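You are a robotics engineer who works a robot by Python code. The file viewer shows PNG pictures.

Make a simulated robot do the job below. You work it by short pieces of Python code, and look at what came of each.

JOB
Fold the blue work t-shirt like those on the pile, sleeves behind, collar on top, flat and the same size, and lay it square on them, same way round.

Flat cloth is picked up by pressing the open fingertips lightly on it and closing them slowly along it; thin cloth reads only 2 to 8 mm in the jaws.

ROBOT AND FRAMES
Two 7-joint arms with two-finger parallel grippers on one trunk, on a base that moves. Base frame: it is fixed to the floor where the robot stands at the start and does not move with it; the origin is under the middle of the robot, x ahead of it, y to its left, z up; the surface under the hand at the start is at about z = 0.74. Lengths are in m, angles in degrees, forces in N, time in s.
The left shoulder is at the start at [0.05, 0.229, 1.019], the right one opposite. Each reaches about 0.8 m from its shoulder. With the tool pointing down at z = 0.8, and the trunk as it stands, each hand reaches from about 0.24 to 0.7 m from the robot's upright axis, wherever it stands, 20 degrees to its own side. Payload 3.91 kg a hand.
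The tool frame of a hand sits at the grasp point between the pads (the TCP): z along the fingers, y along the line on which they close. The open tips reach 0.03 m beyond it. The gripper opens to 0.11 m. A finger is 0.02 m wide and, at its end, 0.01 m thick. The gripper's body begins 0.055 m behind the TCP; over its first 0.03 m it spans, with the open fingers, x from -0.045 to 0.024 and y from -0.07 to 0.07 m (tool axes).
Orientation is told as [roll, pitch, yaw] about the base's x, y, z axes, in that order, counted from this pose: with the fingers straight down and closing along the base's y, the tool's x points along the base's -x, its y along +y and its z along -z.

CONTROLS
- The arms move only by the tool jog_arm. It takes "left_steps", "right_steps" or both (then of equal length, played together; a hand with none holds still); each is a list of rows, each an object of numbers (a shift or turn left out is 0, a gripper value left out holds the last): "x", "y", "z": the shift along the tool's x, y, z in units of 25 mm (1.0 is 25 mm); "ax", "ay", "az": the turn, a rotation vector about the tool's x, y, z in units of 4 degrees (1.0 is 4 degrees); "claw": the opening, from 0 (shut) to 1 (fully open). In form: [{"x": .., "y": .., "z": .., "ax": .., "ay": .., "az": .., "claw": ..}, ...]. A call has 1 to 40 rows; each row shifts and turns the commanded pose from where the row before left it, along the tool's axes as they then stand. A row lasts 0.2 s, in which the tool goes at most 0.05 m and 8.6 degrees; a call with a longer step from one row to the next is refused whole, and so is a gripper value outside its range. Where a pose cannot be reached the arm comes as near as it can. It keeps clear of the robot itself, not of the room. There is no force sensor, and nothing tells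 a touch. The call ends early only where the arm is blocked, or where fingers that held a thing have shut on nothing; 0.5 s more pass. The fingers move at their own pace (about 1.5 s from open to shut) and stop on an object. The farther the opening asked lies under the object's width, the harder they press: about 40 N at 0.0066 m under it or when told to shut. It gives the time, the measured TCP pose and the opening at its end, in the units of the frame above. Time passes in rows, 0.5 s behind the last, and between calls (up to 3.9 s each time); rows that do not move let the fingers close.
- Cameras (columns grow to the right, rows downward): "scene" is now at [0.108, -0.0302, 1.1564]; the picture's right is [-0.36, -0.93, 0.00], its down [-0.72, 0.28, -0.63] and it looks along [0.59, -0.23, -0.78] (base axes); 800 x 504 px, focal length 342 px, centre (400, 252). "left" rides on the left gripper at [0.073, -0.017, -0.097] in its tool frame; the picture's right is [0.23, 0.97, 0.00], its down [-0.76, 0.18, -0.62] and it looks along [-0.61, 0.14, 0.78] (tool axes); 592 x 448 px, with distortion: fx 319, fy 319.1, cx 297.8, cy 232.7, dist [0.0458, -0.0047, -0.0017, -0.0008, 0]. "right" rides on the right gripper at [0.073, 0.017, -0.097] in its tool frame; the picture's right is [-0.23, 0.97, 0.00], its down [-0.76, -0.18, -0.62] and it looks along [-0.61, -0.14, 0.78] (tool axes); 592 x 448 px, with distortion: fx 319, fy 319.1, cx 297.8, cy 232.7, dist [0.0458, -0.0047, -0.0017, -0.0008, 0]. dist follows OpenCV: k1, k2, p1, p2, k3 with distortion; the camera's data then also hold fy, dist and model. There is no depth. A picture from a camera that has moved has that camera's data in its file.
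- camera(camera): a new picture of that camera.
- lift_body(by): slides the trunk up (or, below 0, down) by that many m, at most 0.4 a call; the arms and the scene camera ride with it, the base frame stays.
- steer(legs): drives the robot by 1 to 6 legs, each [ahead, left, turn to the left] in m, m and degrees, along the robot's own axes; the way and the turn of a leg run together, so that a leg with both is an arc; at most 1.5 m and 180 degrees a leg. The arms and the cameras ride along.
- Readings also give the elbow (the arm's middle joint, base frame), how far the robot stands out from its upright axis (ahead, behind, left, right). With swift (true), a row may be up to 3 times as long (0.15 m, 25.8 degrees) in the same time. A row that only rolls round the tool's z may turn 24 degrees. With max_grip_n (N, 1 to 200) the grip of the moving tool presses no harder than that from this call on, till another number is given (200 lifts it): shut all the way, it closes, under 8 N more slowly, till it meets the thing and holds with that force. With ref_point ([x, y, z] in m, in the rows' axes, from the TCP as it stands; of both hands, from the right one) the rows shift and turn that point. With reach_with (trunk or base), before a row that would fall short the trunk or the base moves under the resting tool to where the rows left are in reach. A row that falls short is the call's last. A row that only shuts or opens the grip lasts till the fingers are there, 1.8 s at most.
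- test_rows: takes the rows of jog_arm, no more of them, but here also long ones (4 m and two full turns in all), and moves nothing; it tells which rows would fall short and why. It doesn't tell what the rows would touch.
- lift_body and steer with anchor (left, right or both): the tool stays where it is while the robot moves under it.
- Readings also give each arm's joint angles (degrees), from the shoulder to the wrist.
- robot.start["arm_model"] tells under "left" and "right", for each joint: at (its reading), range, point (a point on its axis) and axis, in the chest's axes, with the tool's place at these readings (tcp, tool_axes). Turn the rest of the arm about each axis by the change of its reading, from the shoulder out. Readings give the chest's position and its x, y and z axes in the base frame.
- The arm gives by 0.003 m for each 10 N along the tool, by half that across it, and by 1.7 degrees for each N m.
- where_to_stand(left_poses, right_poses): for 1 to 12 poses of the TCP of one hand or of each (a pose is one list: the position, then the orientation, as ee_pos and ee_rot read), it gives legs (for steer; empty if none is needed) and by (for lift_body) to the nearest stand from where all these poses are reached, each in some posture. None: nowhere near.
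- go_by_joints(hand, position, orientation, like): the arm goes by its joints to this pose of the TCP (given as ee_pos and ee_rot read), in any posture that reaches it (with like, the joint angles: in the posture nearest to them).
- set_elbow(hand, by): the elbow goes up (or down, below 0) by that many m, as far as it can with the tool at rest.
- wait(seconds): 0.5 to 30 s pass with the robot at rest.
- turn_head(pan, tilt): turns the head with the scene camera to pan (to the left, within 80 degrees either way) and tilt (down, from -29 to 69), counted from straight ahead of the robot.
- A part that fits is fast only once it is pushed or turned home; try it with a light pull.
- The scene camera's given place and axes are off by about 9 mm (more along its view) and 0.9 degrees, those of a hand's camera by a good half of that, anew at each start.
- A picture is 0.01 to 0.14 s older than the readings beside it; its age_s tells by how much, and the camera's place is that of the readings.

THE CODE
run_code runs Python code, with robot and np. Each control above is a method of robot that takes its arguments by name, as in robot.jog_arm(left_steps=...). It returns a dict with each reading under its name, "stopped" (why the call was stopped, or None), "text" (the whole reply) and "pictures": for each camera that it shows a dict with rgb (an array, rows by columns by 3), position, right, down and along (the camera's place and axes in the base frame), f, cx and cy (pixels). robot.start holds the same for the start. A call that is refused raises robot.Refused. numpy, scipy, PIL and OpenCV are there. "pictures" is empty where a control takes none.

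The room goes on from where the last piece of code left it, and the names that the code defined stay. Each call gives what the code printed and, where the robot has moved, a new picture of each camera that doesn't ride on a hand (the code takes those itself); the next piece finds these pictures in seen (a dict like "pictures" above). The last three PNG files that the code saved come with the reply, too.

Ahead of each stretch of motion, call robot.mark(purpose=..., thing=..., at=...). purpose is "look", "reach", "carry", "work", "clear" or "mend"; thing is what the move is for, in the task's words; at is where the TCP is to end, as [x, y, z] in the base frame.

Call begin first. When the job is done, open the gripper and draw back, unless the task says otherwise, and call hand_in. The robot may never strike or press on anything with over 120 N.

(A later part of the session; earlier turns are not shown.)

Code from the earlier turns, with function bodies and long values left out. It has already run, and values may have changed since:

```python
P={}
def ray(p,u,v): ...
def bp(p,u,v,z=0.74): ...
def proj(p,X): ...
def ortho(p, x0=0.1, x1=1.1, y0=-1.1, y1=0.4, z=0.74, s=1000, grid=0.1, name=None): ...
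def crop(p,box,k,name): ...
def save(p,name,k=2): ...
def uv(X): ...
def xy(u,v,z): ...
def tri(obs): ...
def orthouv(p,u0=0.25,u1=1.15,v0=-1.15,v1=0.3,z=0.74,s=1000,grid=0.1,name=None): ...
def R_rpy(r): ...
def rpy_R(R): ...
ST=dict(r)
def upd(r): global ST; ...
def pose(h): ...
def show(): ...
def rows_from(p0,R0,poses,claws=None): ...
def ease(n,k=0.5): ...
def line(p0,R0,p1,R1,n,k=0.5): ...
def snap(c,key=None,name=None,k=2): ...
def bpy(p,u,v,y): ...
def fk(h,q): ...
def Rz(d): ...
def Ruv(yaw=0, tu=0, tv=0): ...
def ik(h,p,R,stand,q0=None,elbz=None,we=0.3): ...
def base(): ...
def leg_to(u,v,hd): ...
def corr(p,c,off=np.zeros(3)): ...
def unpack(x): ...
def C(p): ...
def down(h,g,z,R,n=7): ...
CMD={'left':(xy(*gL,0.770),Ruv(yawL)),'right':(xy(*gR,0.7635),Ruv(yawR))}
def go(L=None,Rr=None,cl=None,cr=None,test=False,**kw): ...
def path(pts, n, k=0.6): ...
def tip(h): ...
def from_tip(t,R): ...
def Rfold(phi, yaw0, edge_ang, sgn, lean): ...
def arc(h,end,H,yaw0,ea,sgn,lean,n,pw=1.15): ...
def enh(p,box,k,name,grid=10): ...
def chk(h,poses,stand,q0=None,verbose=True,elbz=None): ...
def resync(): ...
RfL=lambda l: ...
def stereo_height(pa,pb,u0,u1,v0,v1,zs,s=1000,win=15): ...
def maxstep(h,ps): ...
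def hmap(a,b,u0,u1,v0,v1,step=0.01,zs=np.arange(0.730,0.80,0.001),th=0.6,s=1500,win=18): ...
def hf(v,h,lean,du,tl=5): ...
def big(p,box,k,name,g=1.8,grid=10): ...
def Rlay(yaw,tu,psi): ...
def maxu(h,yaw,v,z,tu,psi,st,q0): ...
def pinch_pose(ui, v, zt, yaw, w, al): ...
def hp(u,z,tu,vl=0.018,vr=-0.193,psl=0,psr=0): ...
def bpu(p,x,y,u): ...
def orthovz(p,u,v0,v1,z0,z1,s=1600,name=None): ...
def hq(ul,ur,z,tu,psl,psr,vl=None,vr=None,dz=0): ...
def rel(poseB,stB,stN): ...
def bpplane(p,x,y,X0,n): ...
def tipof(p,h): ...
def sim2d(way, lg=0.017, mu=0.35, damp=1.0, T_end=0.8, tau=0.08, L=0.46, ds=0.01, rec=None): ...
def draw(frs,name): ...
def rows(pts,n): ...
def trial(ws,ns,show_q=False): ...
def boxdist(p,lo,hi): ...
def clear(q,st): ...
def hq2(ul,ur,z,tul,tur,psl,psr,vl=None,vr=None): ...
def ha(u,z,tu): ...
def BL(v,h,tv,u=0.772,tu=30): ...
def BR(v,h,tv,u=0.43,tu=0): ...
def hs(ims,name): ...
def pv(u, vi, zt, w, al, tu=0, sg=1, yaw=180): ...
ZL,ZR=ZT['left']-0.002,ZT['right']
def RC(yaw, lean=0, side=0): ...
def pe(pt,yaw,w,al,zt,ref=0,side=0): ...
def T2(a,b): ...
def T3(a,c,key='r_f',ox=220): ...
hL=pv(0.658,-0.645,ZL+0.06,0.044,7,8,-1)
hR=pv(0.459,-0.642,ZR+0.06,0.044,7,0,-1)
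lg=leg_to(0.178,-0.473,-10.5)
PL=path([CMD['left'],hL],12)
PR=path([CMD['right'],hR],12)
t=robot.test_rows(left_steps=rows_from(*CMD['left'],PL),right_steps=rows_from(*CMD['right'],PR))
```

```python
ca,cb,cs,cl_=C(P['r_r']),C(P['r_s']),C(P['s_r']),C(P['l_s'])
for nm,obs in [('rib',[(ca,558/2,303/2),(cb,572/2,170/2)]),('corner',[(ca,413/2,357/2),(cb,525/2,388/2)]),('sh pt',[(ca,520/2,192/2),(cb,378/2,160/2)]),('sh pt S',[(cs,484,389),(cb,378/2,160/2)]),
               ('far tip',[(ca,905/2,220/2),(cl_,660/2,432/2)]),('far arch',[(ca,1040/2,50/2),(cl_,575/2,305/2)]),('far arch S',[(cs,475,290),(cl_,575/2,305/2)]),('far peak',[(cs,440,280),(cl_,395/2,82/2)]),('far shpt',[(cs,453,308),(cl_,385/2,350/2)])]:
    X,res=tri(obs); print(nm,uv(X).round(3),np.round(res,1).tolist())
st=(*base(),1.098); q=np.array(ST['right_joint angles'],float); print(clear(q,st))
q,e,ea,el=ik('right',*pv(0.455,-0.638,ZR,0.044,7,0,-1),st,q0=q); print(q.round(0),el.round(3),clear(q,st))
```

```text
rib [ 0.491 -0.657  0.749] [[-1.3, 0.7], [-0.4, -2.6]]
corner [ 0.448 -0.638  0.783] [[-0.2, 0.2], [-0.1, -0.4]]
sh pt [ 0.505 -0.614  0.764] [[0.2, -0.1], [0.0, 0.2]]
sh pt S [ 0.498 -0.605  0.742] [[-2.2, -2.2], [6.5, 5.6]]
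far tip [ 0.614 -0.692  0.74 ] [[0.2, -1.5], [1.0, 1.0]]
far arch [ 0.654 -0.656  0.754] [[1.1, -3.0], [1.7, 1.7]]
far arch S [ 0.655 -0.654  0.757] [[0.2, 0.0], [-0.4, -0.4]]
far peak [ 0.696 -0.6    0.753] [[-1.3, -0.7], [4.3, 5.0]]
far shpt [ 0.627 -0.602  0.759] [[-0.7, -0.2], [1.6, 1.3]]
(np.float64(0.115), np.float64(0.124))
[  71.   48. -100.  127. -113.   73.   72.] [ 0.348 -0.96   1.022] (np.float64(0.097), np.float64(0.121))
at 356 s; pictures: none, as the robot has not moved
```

```python
GL=pv(0.654,-0.654,ZL+0.002,0.04,8,8,-1); GR=pv(0.448,-0.622,ZR+0.016,0.044,7,0,-1)
PL=line(*CMD['left'],*GL,6); PR=line(*CMD['right'],*GR,6)
t=robot.test_rows(left_steps=rows_from(*CMD['left'],PL),right_steps=rows_from(*CMD['right'],PR)); print(t['text'],maxstep('left',PL),maxstep('right',PR))
if 'every row' in t['text']:
    r=go(PL,PR,cl=0.04/0.11,cr=0.044/0.11)
    r=snap('right','r_t','r_b.png',2); l=snap('left','l_t','l_b.png',2); s=snap('scene','s_t')
    big(P['s_t'],(360,230,560,440),5,'b_b.png',g=1.6,grid=20)
```

```text
every row is in reach (np.float64(0.0122), np.float64(0.2)) (np.float64(0.0103), np.float64(0.0))
left uv [ 0.6493 -0.6785  0.778 ] rot [-8.0, 8.1, -174.3] w 0.0402 q [76.4, -20.3, -98.1, 39.8, -105.9, 83.3, 73.2] elb [ 0.514 -0.432  1.028]
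right uv [ 0.4485 -0.648   0.7857] rot [-6.9, 0.1, -173.0] w 0.0443 q [73.4, 46.0, -99.8, 129.9, -111.4, 74.4, 75.7] elb [ 0.359 -0.953  1.028]
t 358.0 base uv [ 0.1754 -0.4745] head -3.8 chest [ 0.1753 -0.4723  1.0969] out [0.58, 0.3, 0.3, 0.5] stopped None
left meas-cmd [-0.0006 -0.0005  0.0004] 0.3
right meas-cmd [ 0.0005 -0.0005 -0.0002] 0.1
at 358 s; pictures: scene, r_b.png, l_b.png, b_b.png
```

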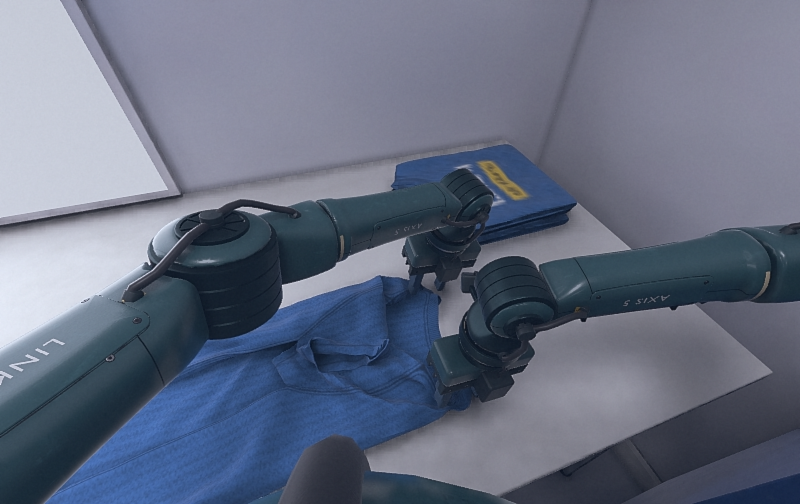

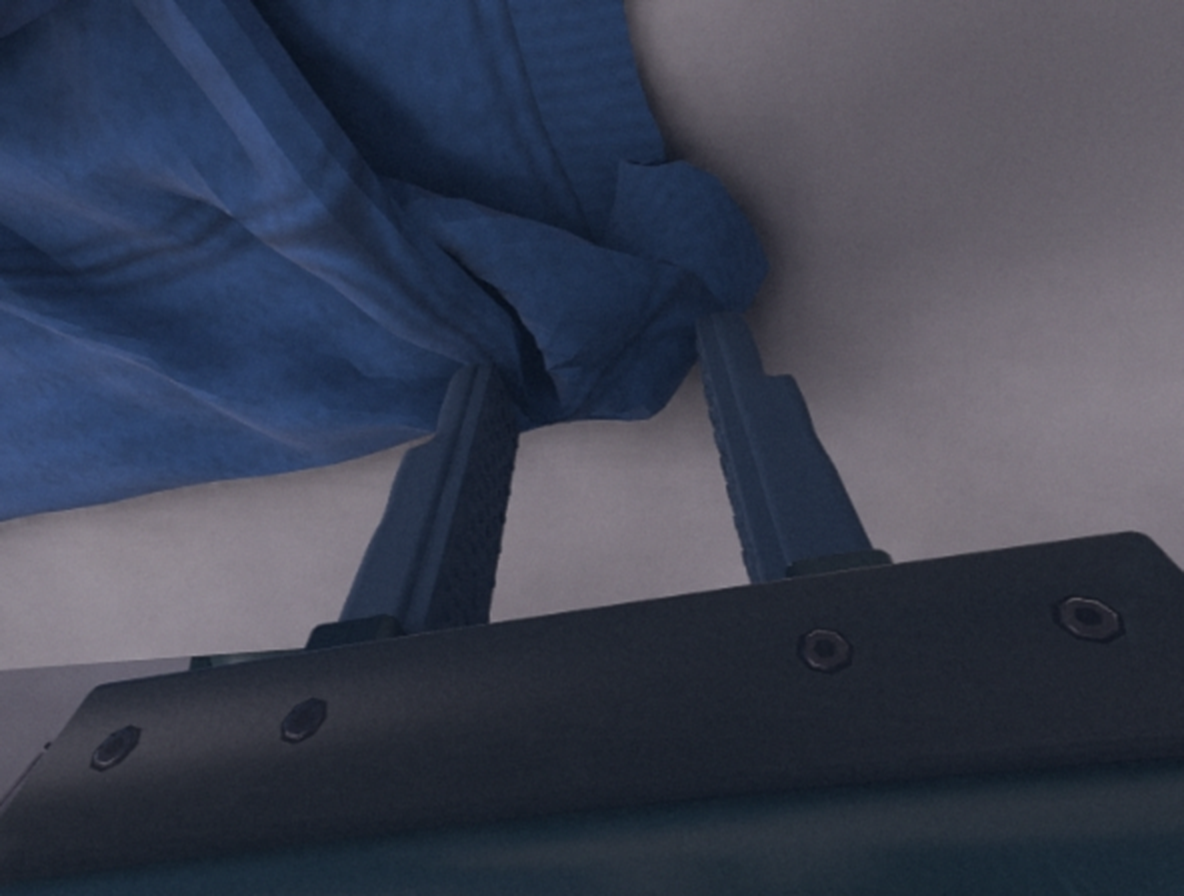

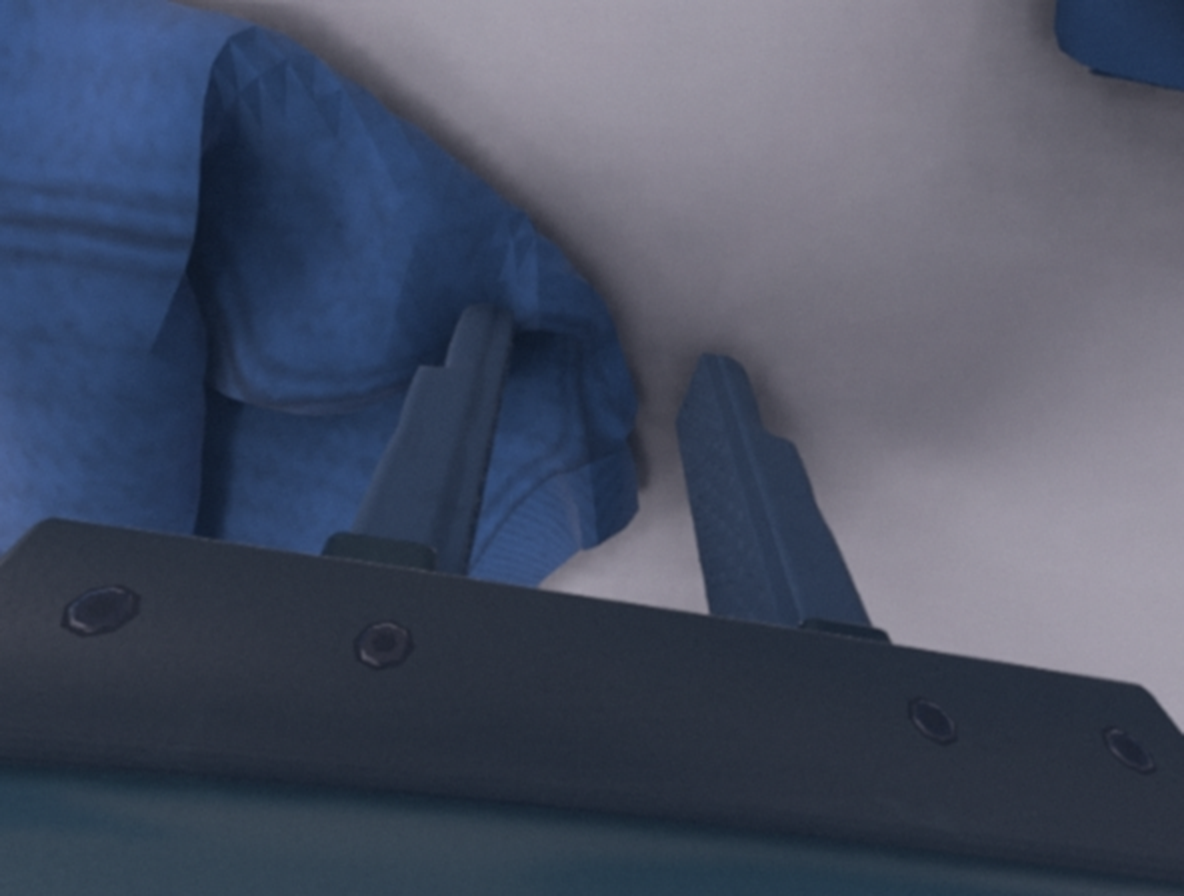

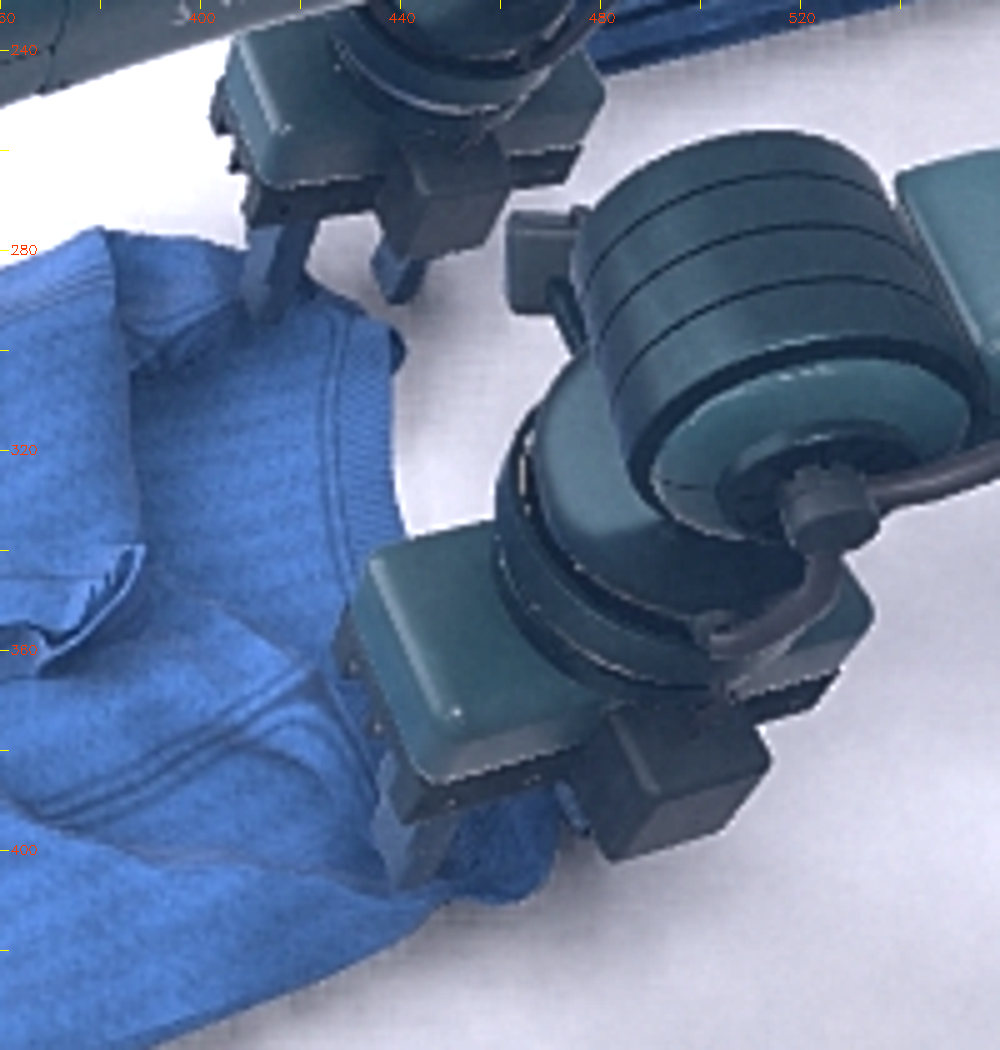

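```python
wsL=[0.04,0.033,0.026,0.019,0.012,0.005,0.005]; wsR=[0.044,0.037,0.029,0.021,0.013,0.005,0.005]
viR=[-0.628,-0.631,-0.634,-0.637,-0.639,-0.64,-0.64]
PL=[pv(0.654,-0.654,ZL-0.0005+0.0002*i,w,8+0.7*i,8,-1) for i,w in enumerate(wsL)]
PR=[pv(0.448,vi,ZR+0.003+0.0004*i,w,7+0.7*i,0,-1) for i,(w,vi) in enumerate(zip(wsR,viR))]
cl=[0.04/0.11]+[w/0.11 for w in wsL[:-2]]+[0.0]; cr=[0.044/0.11]+[w/0.11 for w in wsR[:-2]]+[0.0]
PL=[PL[0]]+PL+[PL[-1]]; PR=[pv(0.448,-0.626,ZR+0.008,0.044,7,0,-1)]+PR+[PR[-1]]; cl=[cl[0]]+cl+[0]; cr=[cr[0]]+cr+[0]
t=robot.test_rows(left_steps=rows_from(*CMD['left'],PL),right_steps=rows_from(*CMD['right'],PR)); print(t['text'],maxstep('left',PL),maxstep('right',PR))
if 'every row' in t['text']:
    r=go(PL,PR,cl=cl,cr=cr)
    r=snap('right','r_t'); l=snap('left','l_t')
    hs([np.clip(P['l_t']['rgb']*1.5,0,255).astype(np.uint8),np.clip(P['r_t']['rgb']*1.8,0,255).astype(np.uint8)],'o_a.png')
```

```text
every row is in reach (np.float64(0.0031), np.float64(0.7)) (np.float64(0.0089), np.float64(0.7))
left uv [ 0.6491 -0.6625  0.7751] rot [-12.2, 8.1, -174.7] w 0.0041 q [76.4, -19.9, -99.7, 40.4, -106.1, 86.3, 73.3] elb [ 0.516 -0.429  1.027]
right uv [ 0.4482 -0.648   0.7746] rot [-11.1, 0.3, -173.0] w 0.0065 q [70.8, 48.6, -99.6, 128.9, -112.1, 69.3, 72.2] elb [ 0.345 -0.96   1.022]
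t 359.9 base uv [ 0.1754 -0.4745] head -3.8 chest [ 0.1749 -0.4722  1.0969] out [0.58, 0.3, 0.3, 0.51] stopped None
left meas-cmd [-0.0007  0.0002  0.0009] 0.3
right meas-cmd [0.0002 0.0002 0.0012] 0.3
at 360 s; pictures: scene, o_a.png
```

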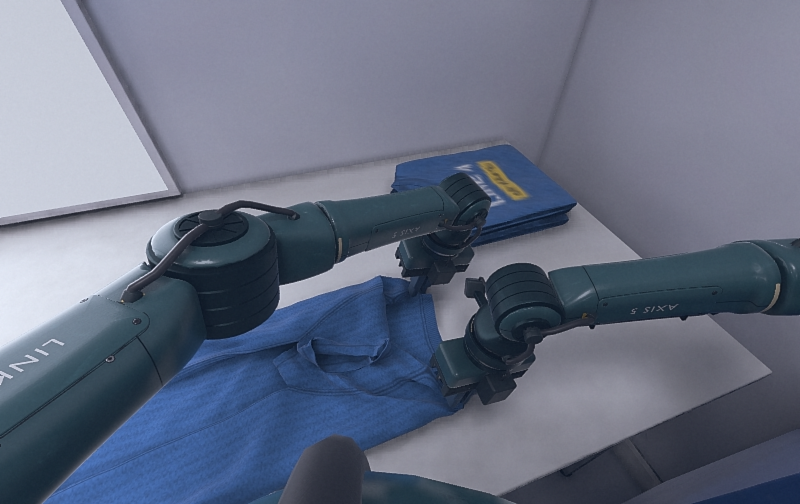

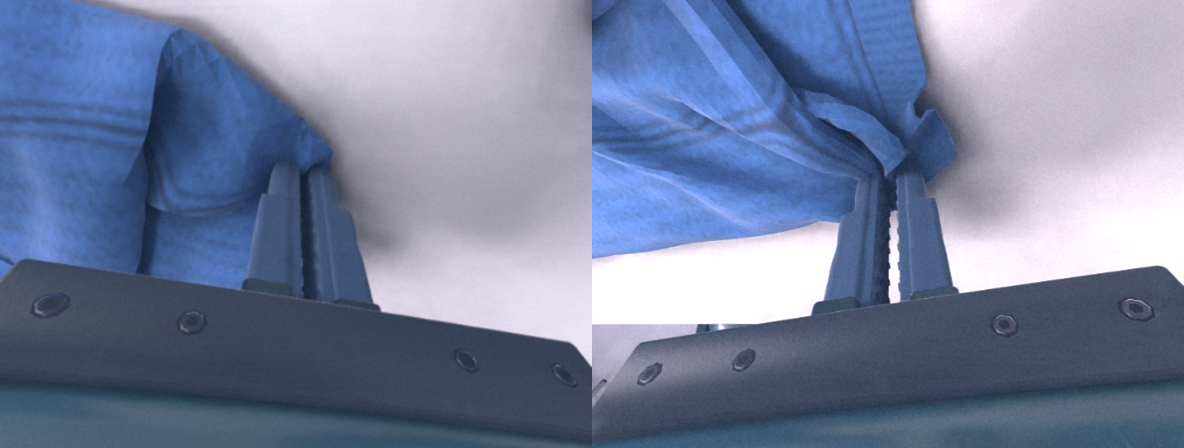

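```python
mL=pv(0.674,-0.575,ZL+0.075,0.004,0,6,1); mR=pv(0.446,-0.558,ZR+0.078,0.004,0,0,1)
PL=path([CMD['left'],pv(0.662,-0.645,ZL+0.045,0.004,8,8,-1),mL],8)
PR=path([CMD['right'],pv(0.443,-0.63,ZR+0.048,0.004,8,0,-1),mR],8)
t=robot.test_rows(left_steps=rows_from(*CMD['left'],PL),right_steps=rows_from(*CMD['right'],PR)); print(t['text'],maxstep('left',PL),maxstep('right',PR))
robot.mark(purpose='work',thing='collar half of the blue t-shirt, folded over onto the hem half',at=list(map(float,pv(0.41,-0.04,ZR+0.012,0.004,30,0,1)[0])))
if 'every row' in t['text']:
    r=go(PL,PR)
    r=snap('right','r_u'); l=snap('left','l_u')
    hs([np.clip(P['l_u']['rgb']*1.5,0,255).astype(np.uint8),np.clip(P['r_u']['rgb']*1.8,0,255).astype(np.uint8)],'o_a.png')
```

```text
every row is in reach (np.float64(0.0211), np.float64(2.1)) (np.float64(0.021), np.float64(2.0))
left uv [ 0.6704 -0.5726  0.8471] rot [-0.1, 6.0, -173.0] w 0.0027 q [83.0, 9.3, -91.6, 77.3, -102.1, 84.8, 79.5] elb [ 0.574 -0.283  1.06 ]
right uv [ 0.4461 -0.556   0.844 ] rot [0.0, -0.1, -173.1] w 0.0035 q [80.0, 22.1, -94.8, 126.4, -102.5, 88.6, 94.3] elb [ 0.449 -0.856  1.045]
t 362.1 base uv [ 0.1754 -0.4745] head -3.8 chest [ 0.1753 -0.4723  1.0981] out [0.59, 0.3, 0.32, 0.38] stopped None
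left meas-cmd [-0.0004  0.0004  0.0003] 0.1
right meas-cmd [ 0.0001 -0.     -0.0005] 0.1
at 362 s; pictures: scene, o_a.png
```

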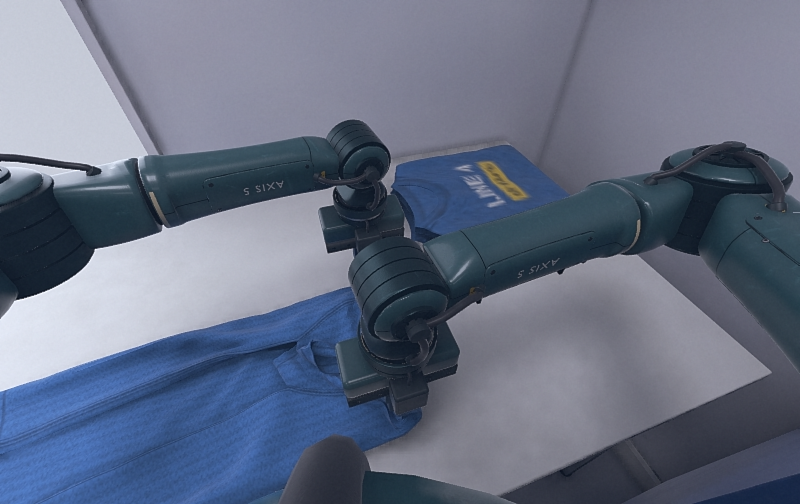

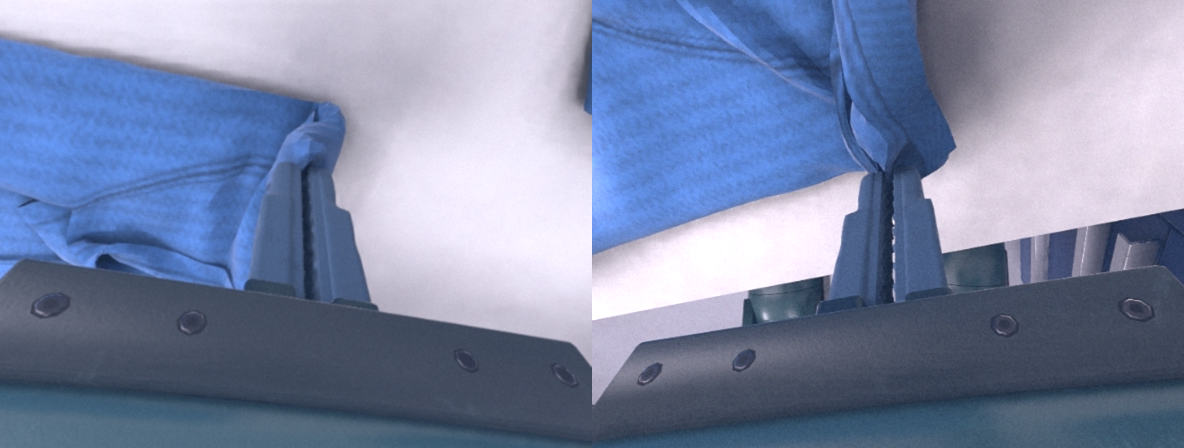

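```python
lg=leg_to(0.124,-0.09,0); print(lg)
r=upd(robot.steer(legs=[lg])); resync(); show(); print(base(),tip('left'),tip('right'))
s=snap('scene','s_v'); r=snap('right','r_v'); l=snap('left','l_v')
hs([np.clip(P['l_v']['rgb']*1.3,0,255).astype(np.uint8),np.clip(P['r_v']['rgb']*1.4,0,255).astype(np.uint8)],'o_a.png')
a=orthouv(C(P['s_v']),0.3,0.85,-0.6,0.15,z=0.75,s=1400,grid=0.05,name='o_b.png')
```

```text
[-0.08746601584679752, 0.378528730268376, 10.8]
left uv [ 0.6291 -0.0908  0.8469] rot [-0.2, 6.0, -162.6] w 0.0027 q [83.0, 9.1, -91.6, 77.1, -102.1, 84.8, 79.4] elb [0.482 0.177 1.06 ]
right uv [ 0.4055 -0.1144  0.844 ] rot [0.0, -0.1, -162.7] w 0.0035 q [80.0, 22.1, -94.8, 126.4, -102.4, 88.6, 94.3] elb [ 0.463 -0.409  1.046]
t 366.2 base uv [ 0.1237 -0.0838] head 6.9 chest [ 0.1241 -0.081   1.0983] out [0.59, 0.3, 0.32, 0.39] stopped None
(np.float64(0.12370933588240529), np.float64(-0.08380101559965863), -0.09999999999999964) [ 0.63218326 -0.09017826  0.81706452] [ 0.40543288 -0.11437796  0.81400005]
at 367 s; pictures: scene, o_a.png, o_b.png
```

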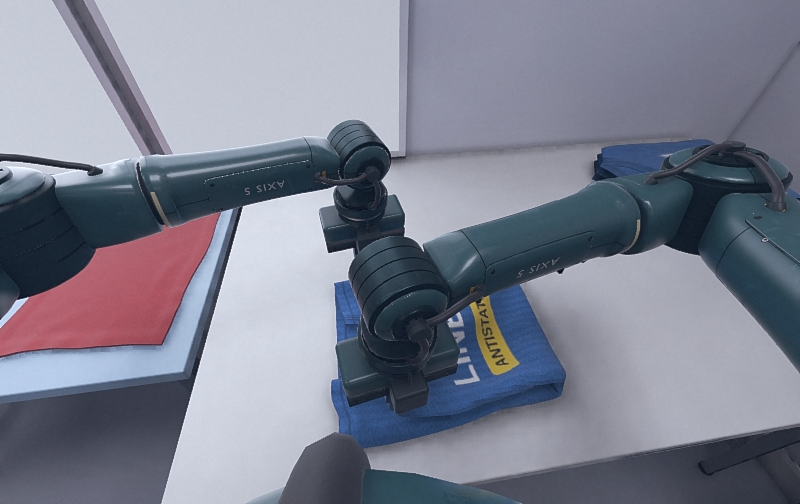

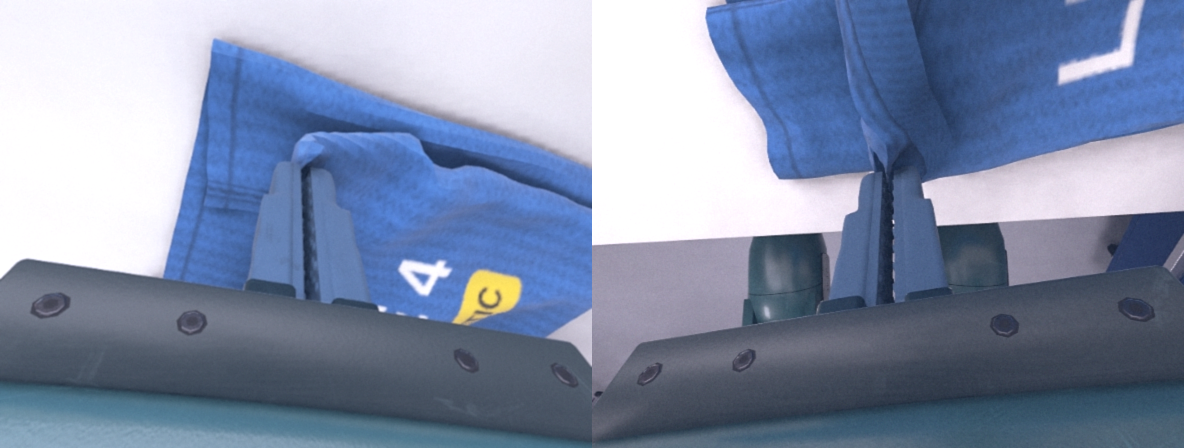

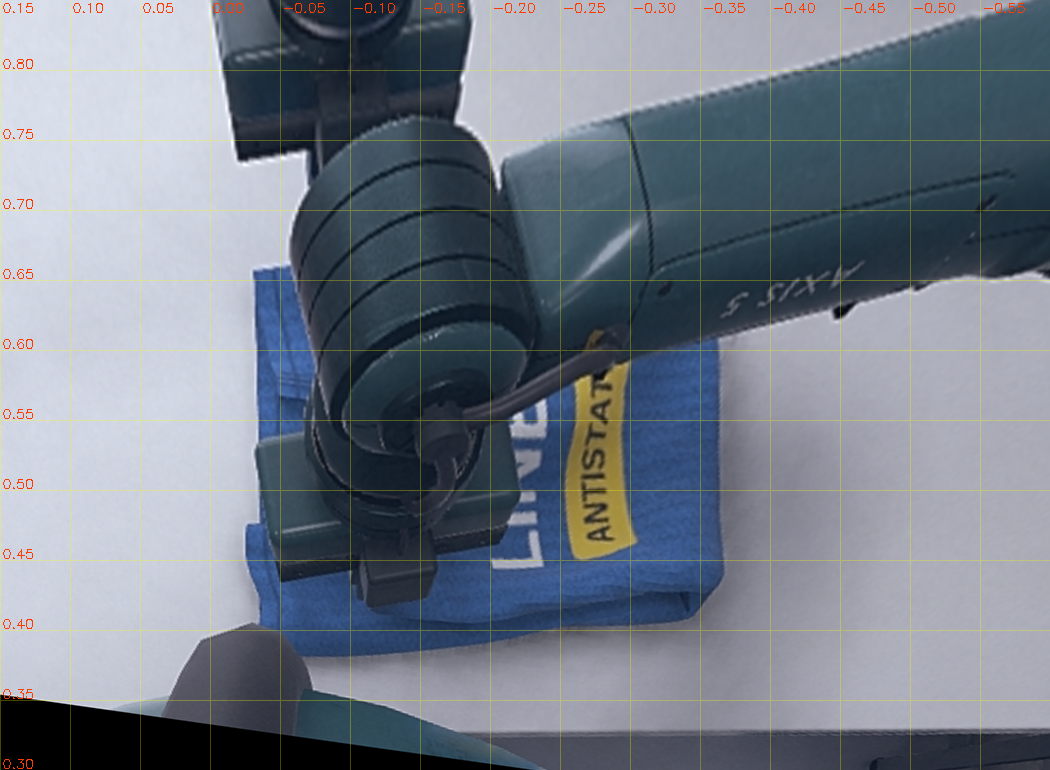

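```python
nL=pv(0.630,-0.012,ZL+0.028,0.004,24,6,1,183); nR=pv(0.403,-0.034,ZR+0.03,0.004,22,0,1,183)
PL=path([CMD['left'],nL],8); PR=path([CMD['right'],nR],8)
t=robot.test_rows(left_steps=rows_from(*CMD['left'],PL),right_steps=rows_from(*CMD['right'],PR)); print(t['text'],maxstep('left',PL),maxstep('right',PR))
if 'every row' in t['text']:
    r=go(PL,PR)
    s=snap('scene','s_v'); r=snap('right','r_v'); l=snap('left','l_v')
    hs([np.clip(P['l_v']['rgb']*1.3,0,255).astype(np.uint8),np.clip(P['r_v']['rgb']*1.4,0,255).astype(np.uint8)],'o_a.png')
    a=orthouv(C(P['s_v']),0.3,0.85,-0.6,0.15,z=0.75,s=1400,grid=0.05,name='o_b.png')
```

```text
every row is in reach (np.float64(0.017), np.float64(4.2)) (np.float64(0.0172), np.float64(3.8))
left uv [0.6273 0.0026 0.8009] rot [24.4, 4.3, -167.8] w 0.0027 q [69.9, 36.2, -84.4, 91.3, -96.9, 60.9, 56.8] elb [0.422 0.314 1.01 ]
right uv [ 0.403  -0.0206  0.7986] rot [21.9, -1.2, -170.3] w 0.0032 q [79.9, -10.5, -104.7, 94.1, -94.6, 99.1, 103.7] elb [ 0.469 -0.236  1.04 ]
t 368.6 base uv [ 0.1237 -0.0836] head 6.9 chest [ 0.1241 -0.0809  1.0981] out [0.59, 0.3, 0.46, 0.3] stopped None
left meas-cmd [ 0.0004  0.0006 -0.0004] 0.1
right meas-cmd [-0.      0.0003  0.0005] 0.1
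at 369 s; pictures: scene, o_a.png, o_b.png
```

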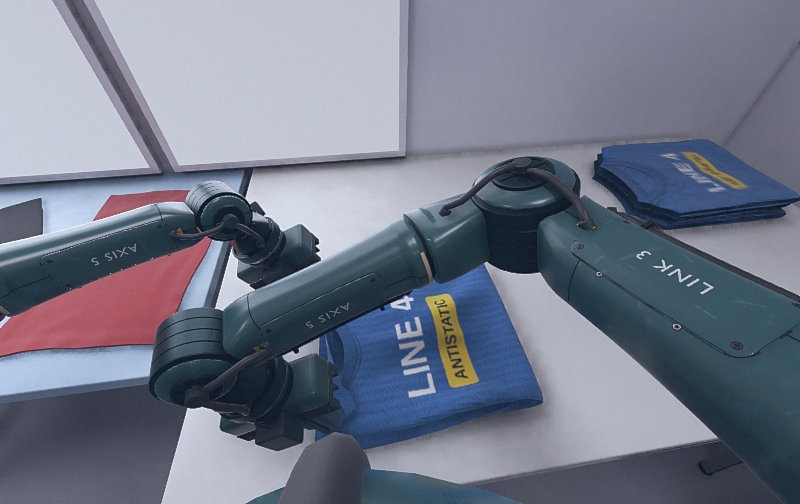

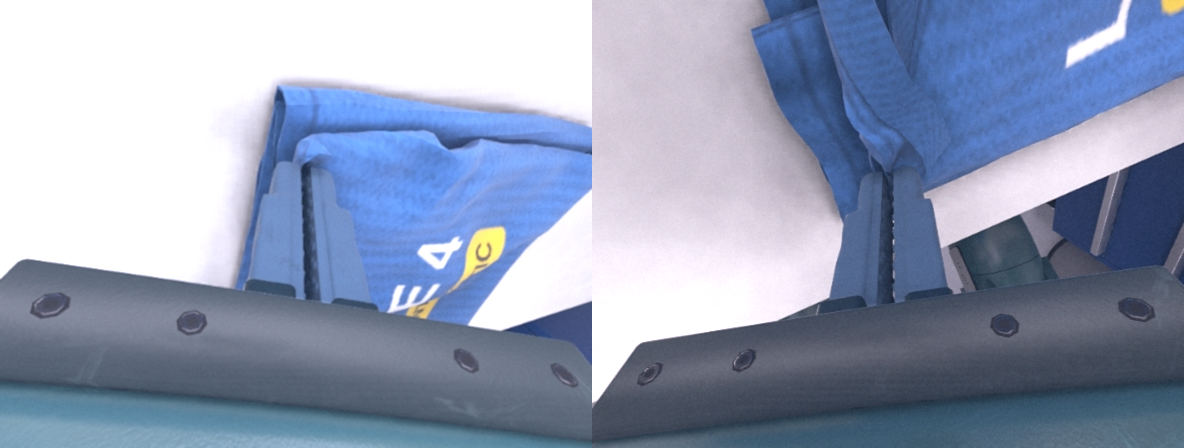

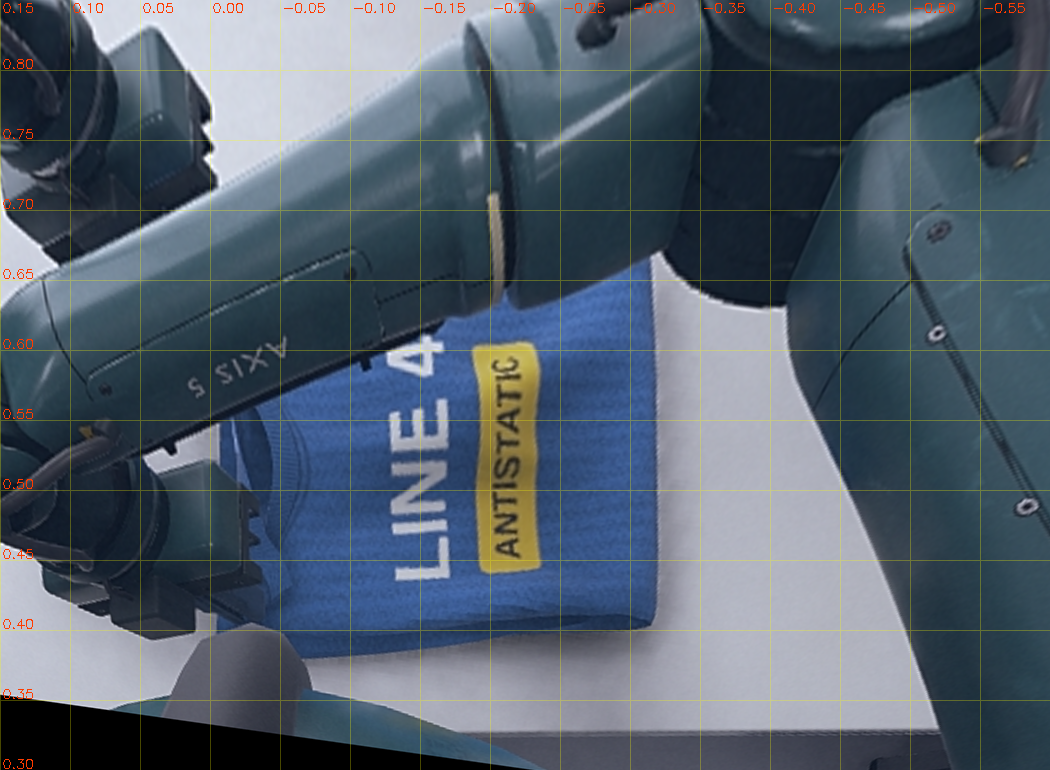

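```python
a=orthouv(C(P['s_r']),0.68,1.05,-1.10,-0.65,z=0.785,s=2000,grid=0.05)
b=orthouv(C(P['s_v']),0.35,0.72,-0.37,0.08,z=0.755,s=2000,grid=0.05)
c=orthouv(C(P['s_n']),0.68,1.05,-1.10,-0.65,z=0.785,s=2000,grid=0.05)
hs([np.clip(c*1.3,0,255).astype(np.uint8),b],'o_a.png')
```

```text
at 369 s; pictures: o_a.png
```

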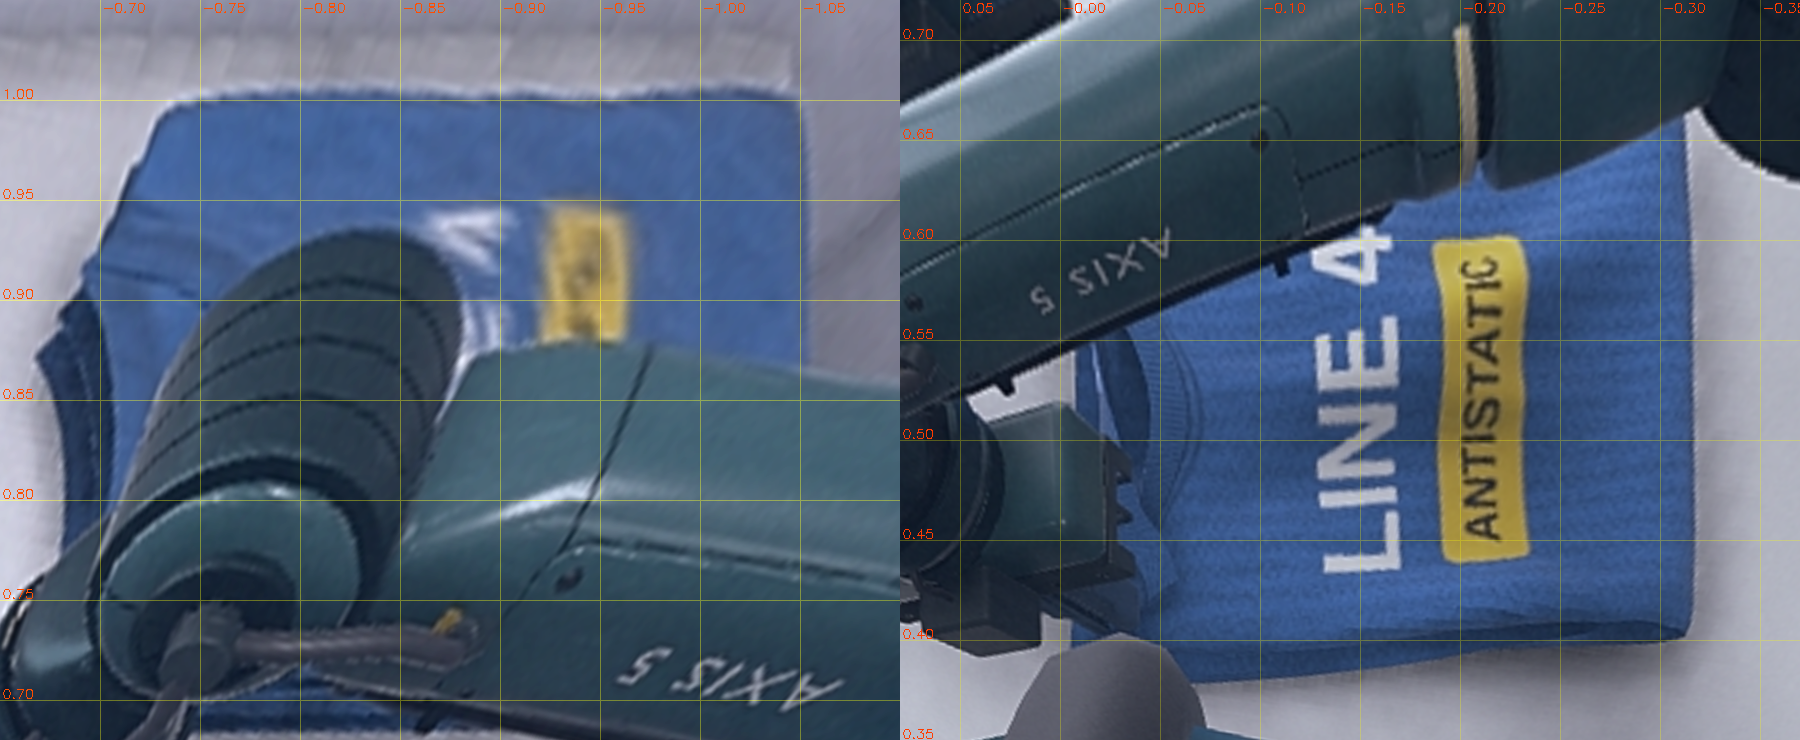

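```python
fL=pv(0.630,0.008,ZL+0.012,0.004,42,6,1,183); fR=pv(0.402,-0.015,ZR+0.014,0.004,33,0,1,183)
PL=line(*CMD['left'],*fL,5); PR=line(*CMD['right'],*fR,5); cl=[0]*5; cr=[0]*5
def opened(f,w):   # keep the lower (+v side) finger still while the upper one opens
    y=f[1][:,1]; y=y if y[2]>0 else -y
    return (f[0]+y*w/2,f[1])
oL=opened(fL,0.02); oR=opened(fR,0.02)
PL+=[fL,opened(fL,0.01),oL]; PR+=[fR,opened(fR,0.01),oR]; cl+=[0.12,0.2,0.2]; cr+=[0.12,0.2,0.2]
wL=(oL[0]-oL[1][:,2]*0.025+xy(0,0.018,0),oL[1]); wR=(oR[0]-oR[1][:,2]*0.025+xy(0,0.012,0),Ruv(183,0,-24))
hL=from_tip((0.62,0.06,0.85),Ruv(180,4,-15)); hR=from_tip((0.42,0.02,0.85),Ruv(180,0,0))
PL+=path([oL,wL,hL],9); PR+=path([oR,wR,hR],9); cl+=[0.2]*4+[0.35]*5; cr+=[0.2]*4+[0.35]*5
t=robot.test_rows(left_steps=rows_from(*CMD['left'],PL),right_steps=rows_from(*CMD['right'],PR)); print(t['text'],maxstep('left',PL),maxstep('right',PR))
if 'every row' in t['text']:
    r=go(PL,PR,cl=cl,cr=cr)
    s=snap('scene','s_w'); r=snap('right','r_w'); l=snap('left','l_w')
    hs([np.clip(P['l_w']['rgb']*1.2,0,255).astype(np.uint8),np.clip(P['r_w']['rgb']*1.3,0,255).astype(np.uint8)],'o_a.png')
    a=orthouv(C(P['s_w']),0.3,0.85,-0.6,0.15,z=0.75,s=1400,grid=0.05,name='o_b.png')
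```

```text
every row is in reach (np.float64(0.0165), np.float64(5.6)) (np.float64(0.015), np.float64(5.1))
left uv [0.6183 0.0685 0.8788] rot [15.2, 4.1, -172.4] w 0.0389 q [78.5, 43.6, -81.0, 97.5, -92.3, 77.5, 52.8] elb [0.409 0.347 1.054]
right uv [0.4203 0.021  0.8796] rot [-0.1, 0.2, -173.1] w 0.0383 q [84.3, -3.2, -90.7, 102.4, -95.9, 90.8, 105.5] elb [ 0.48  -0.274  1.067]
t 373.9 base uv [ 0.1237 -0.0836] head 6.9 chest [ 0.1241 -0.0807  1.0981] out [0.58, 0.3, 0.49, 0.3] stopped None
left meas-cmd [ 0.0003  0.0007 -0.0001] 0.2
right meas-cmd [ 0.0003  0.001  -0.0004] 0.2
at 374 s; pictures: scene, o_a.png, o_b.png
```

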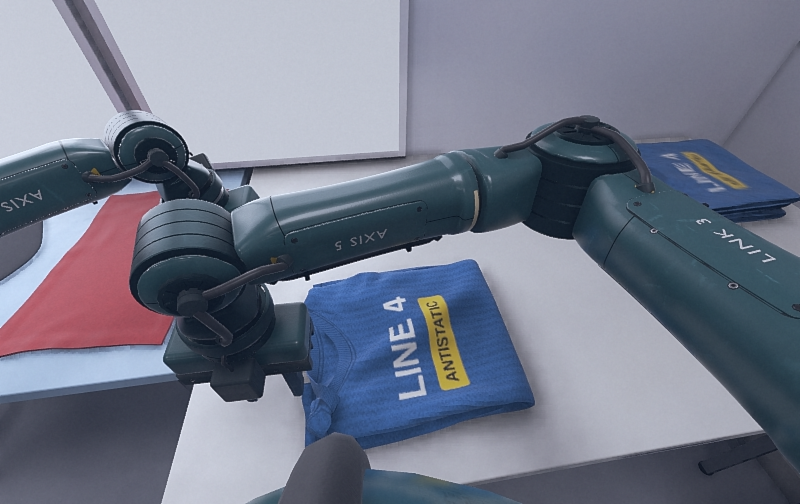

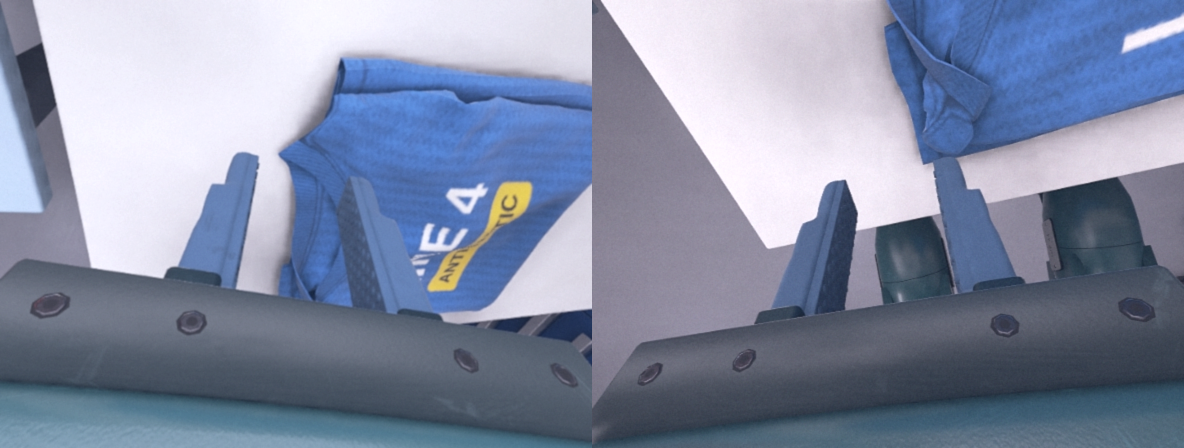

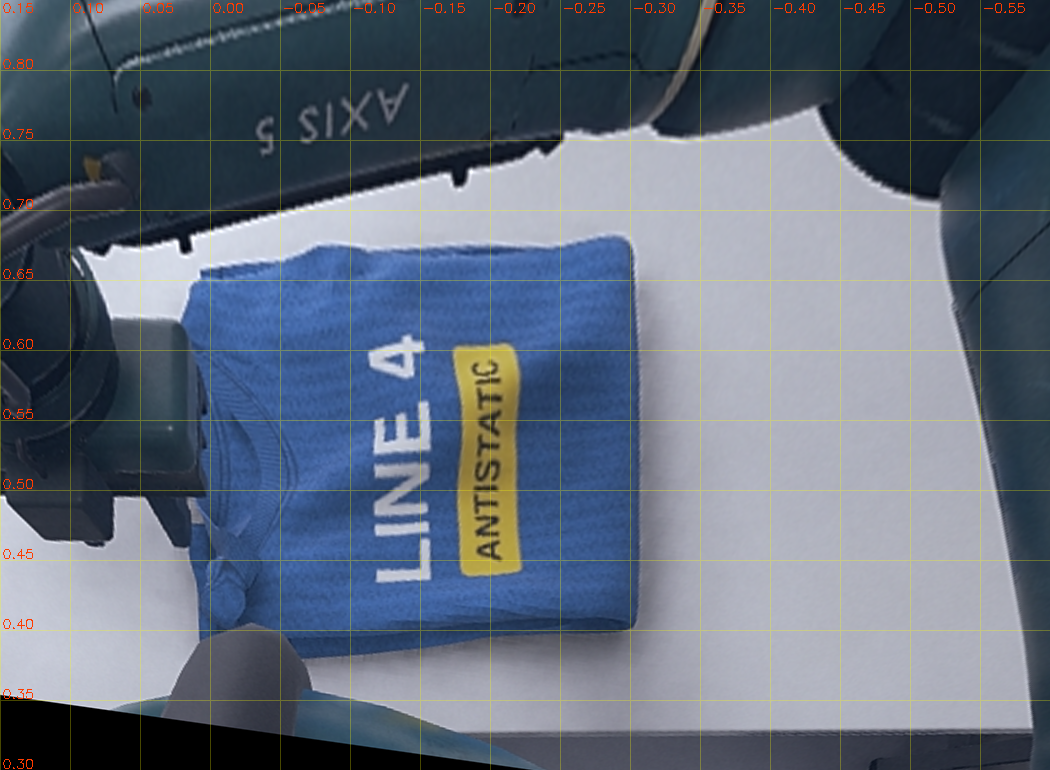

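```python
big(P['r_w'],(270,0,450,180),6,'b_a.png',g=1.6,grid=10)
big(P['s_w'],(285,350,375,450),10,'b_b.png',g=1.6,grid=10)
a=orthouv(C(P['r_w']),0.36,0.54,-0.08,0.08,z=0.755,s=4000,grid=0.025)
b=orthouv(C(P['l_w']),0.44,0.70,-0.10,0.08,z=0.755,s=2770,grid=0.025)
hs([np.clip(b*1.3,0,255).astype(np.uint8),np.clip(a*1.5,0,255).astype(np.uint8)],'o_a.png')
```

```text
at 374 s; pictures: b_a.png, b_b.png, o_a.png
```

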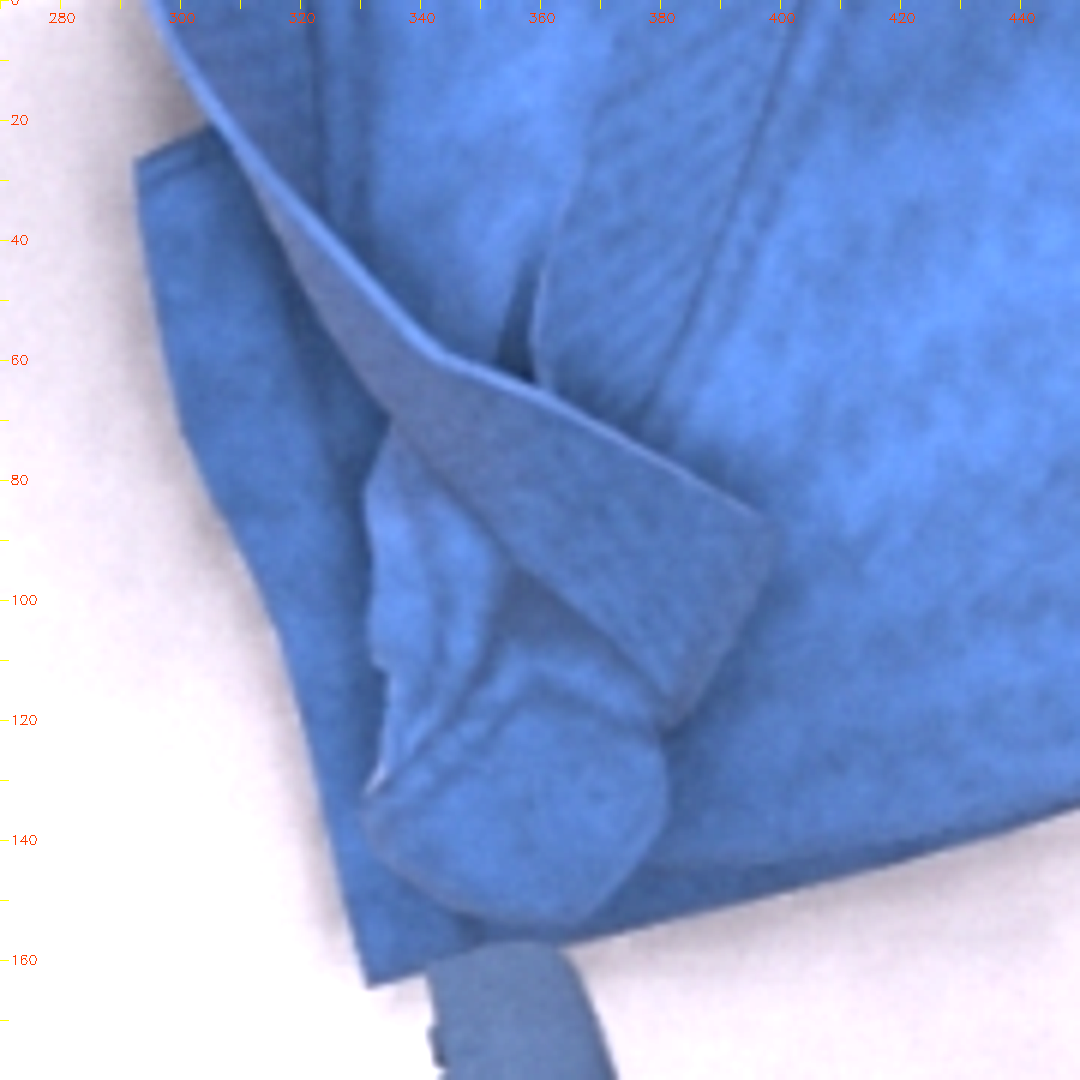

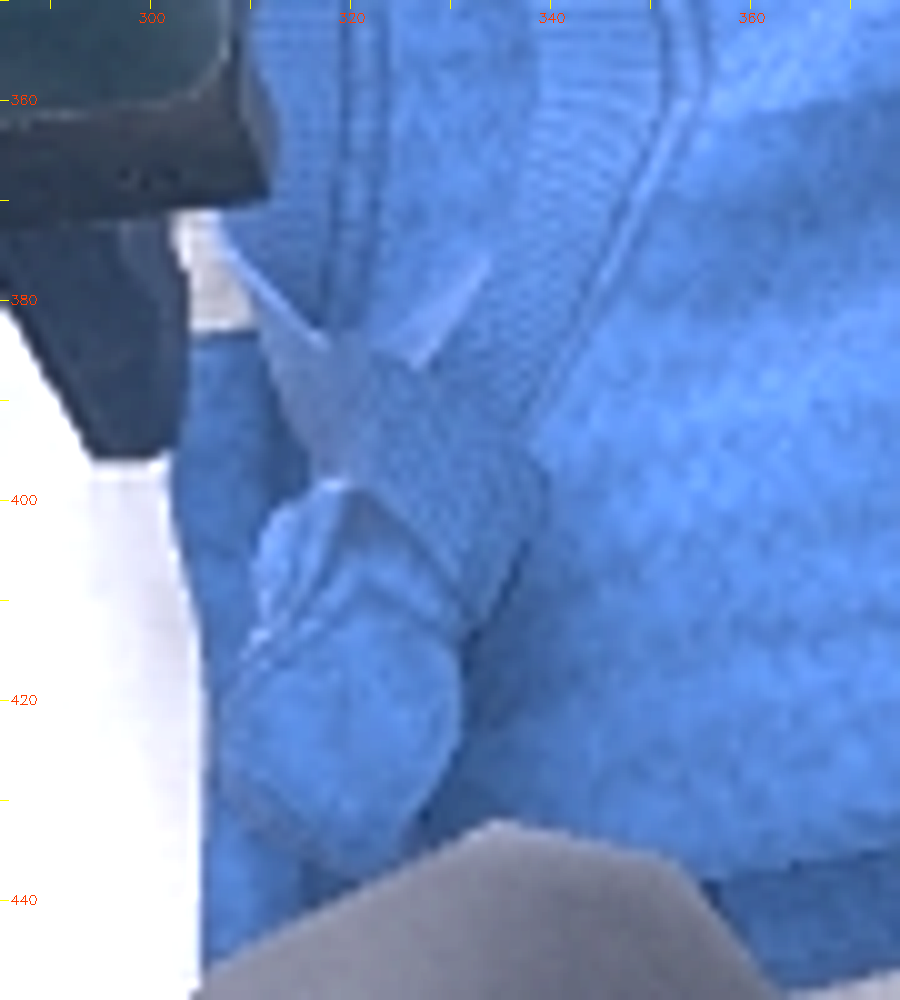

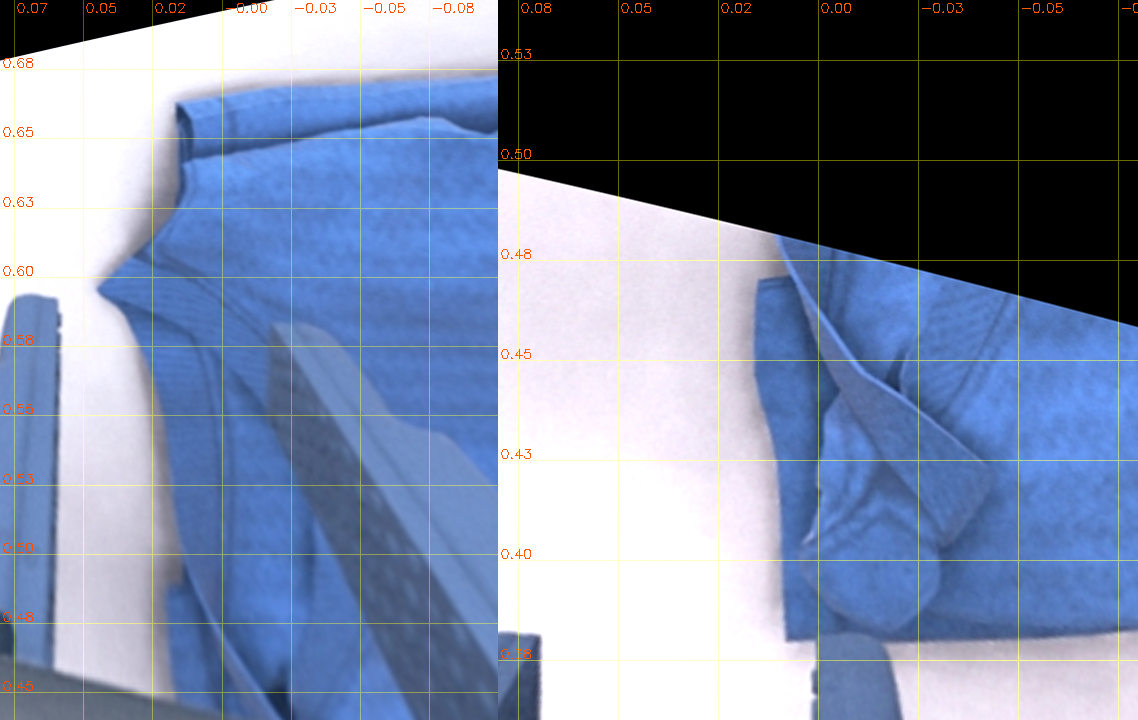

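```python
cs,cb=C(P['s_w']),C(P['r_w'])
for nm,obs in [('tip',[(cs,340,399),(cb,399,88)]),('rib o',[(cs,331,414),(cb,382,122)]),('rib i',[(cs,318,385),(cb,343,58)]),('seam',[(cs,320.5,408),(cb,357,116)]),('corner',[(cs,307,421),(cb,331,134)]),('hem c',[(cs,304,383.5),(cb,292.5,26)]),('neck',[(cs,327,387),(cb,359,63)])]:
    X,res=tri(obs); print(nm,uv(X).round(3),np.round(res,1).tolist())
```

```text
tip [ 0.432 -0.039  0.784] [[-1.5, 0.9], [3.6, -2.4]]
rib o [ 0.415 -0.028  0.784] [[-1.2, 0.6], [2.5, -1.5]]
rib i [ 0.454 -0.011  0.785] [[-1.5, 0.7], [3.3, -2.4]]
seam [ 0.423 -0.015  0.787] [[-1.8, 0.8], [3.7, -2.2]]
corner [0.413 0.002 0.779] [[-1.5, 0.5], [2.6, -1.4]]
hem c [0.471 0.013 0.759] [[-1.3, 0.4], [2.7, -1.9]]
neck [ 0.45  -0.021  0.783] [[-2.7, 1.4], [6.4, -4.6]]
at 374 s; pictures: none, as the robot has not moved
```

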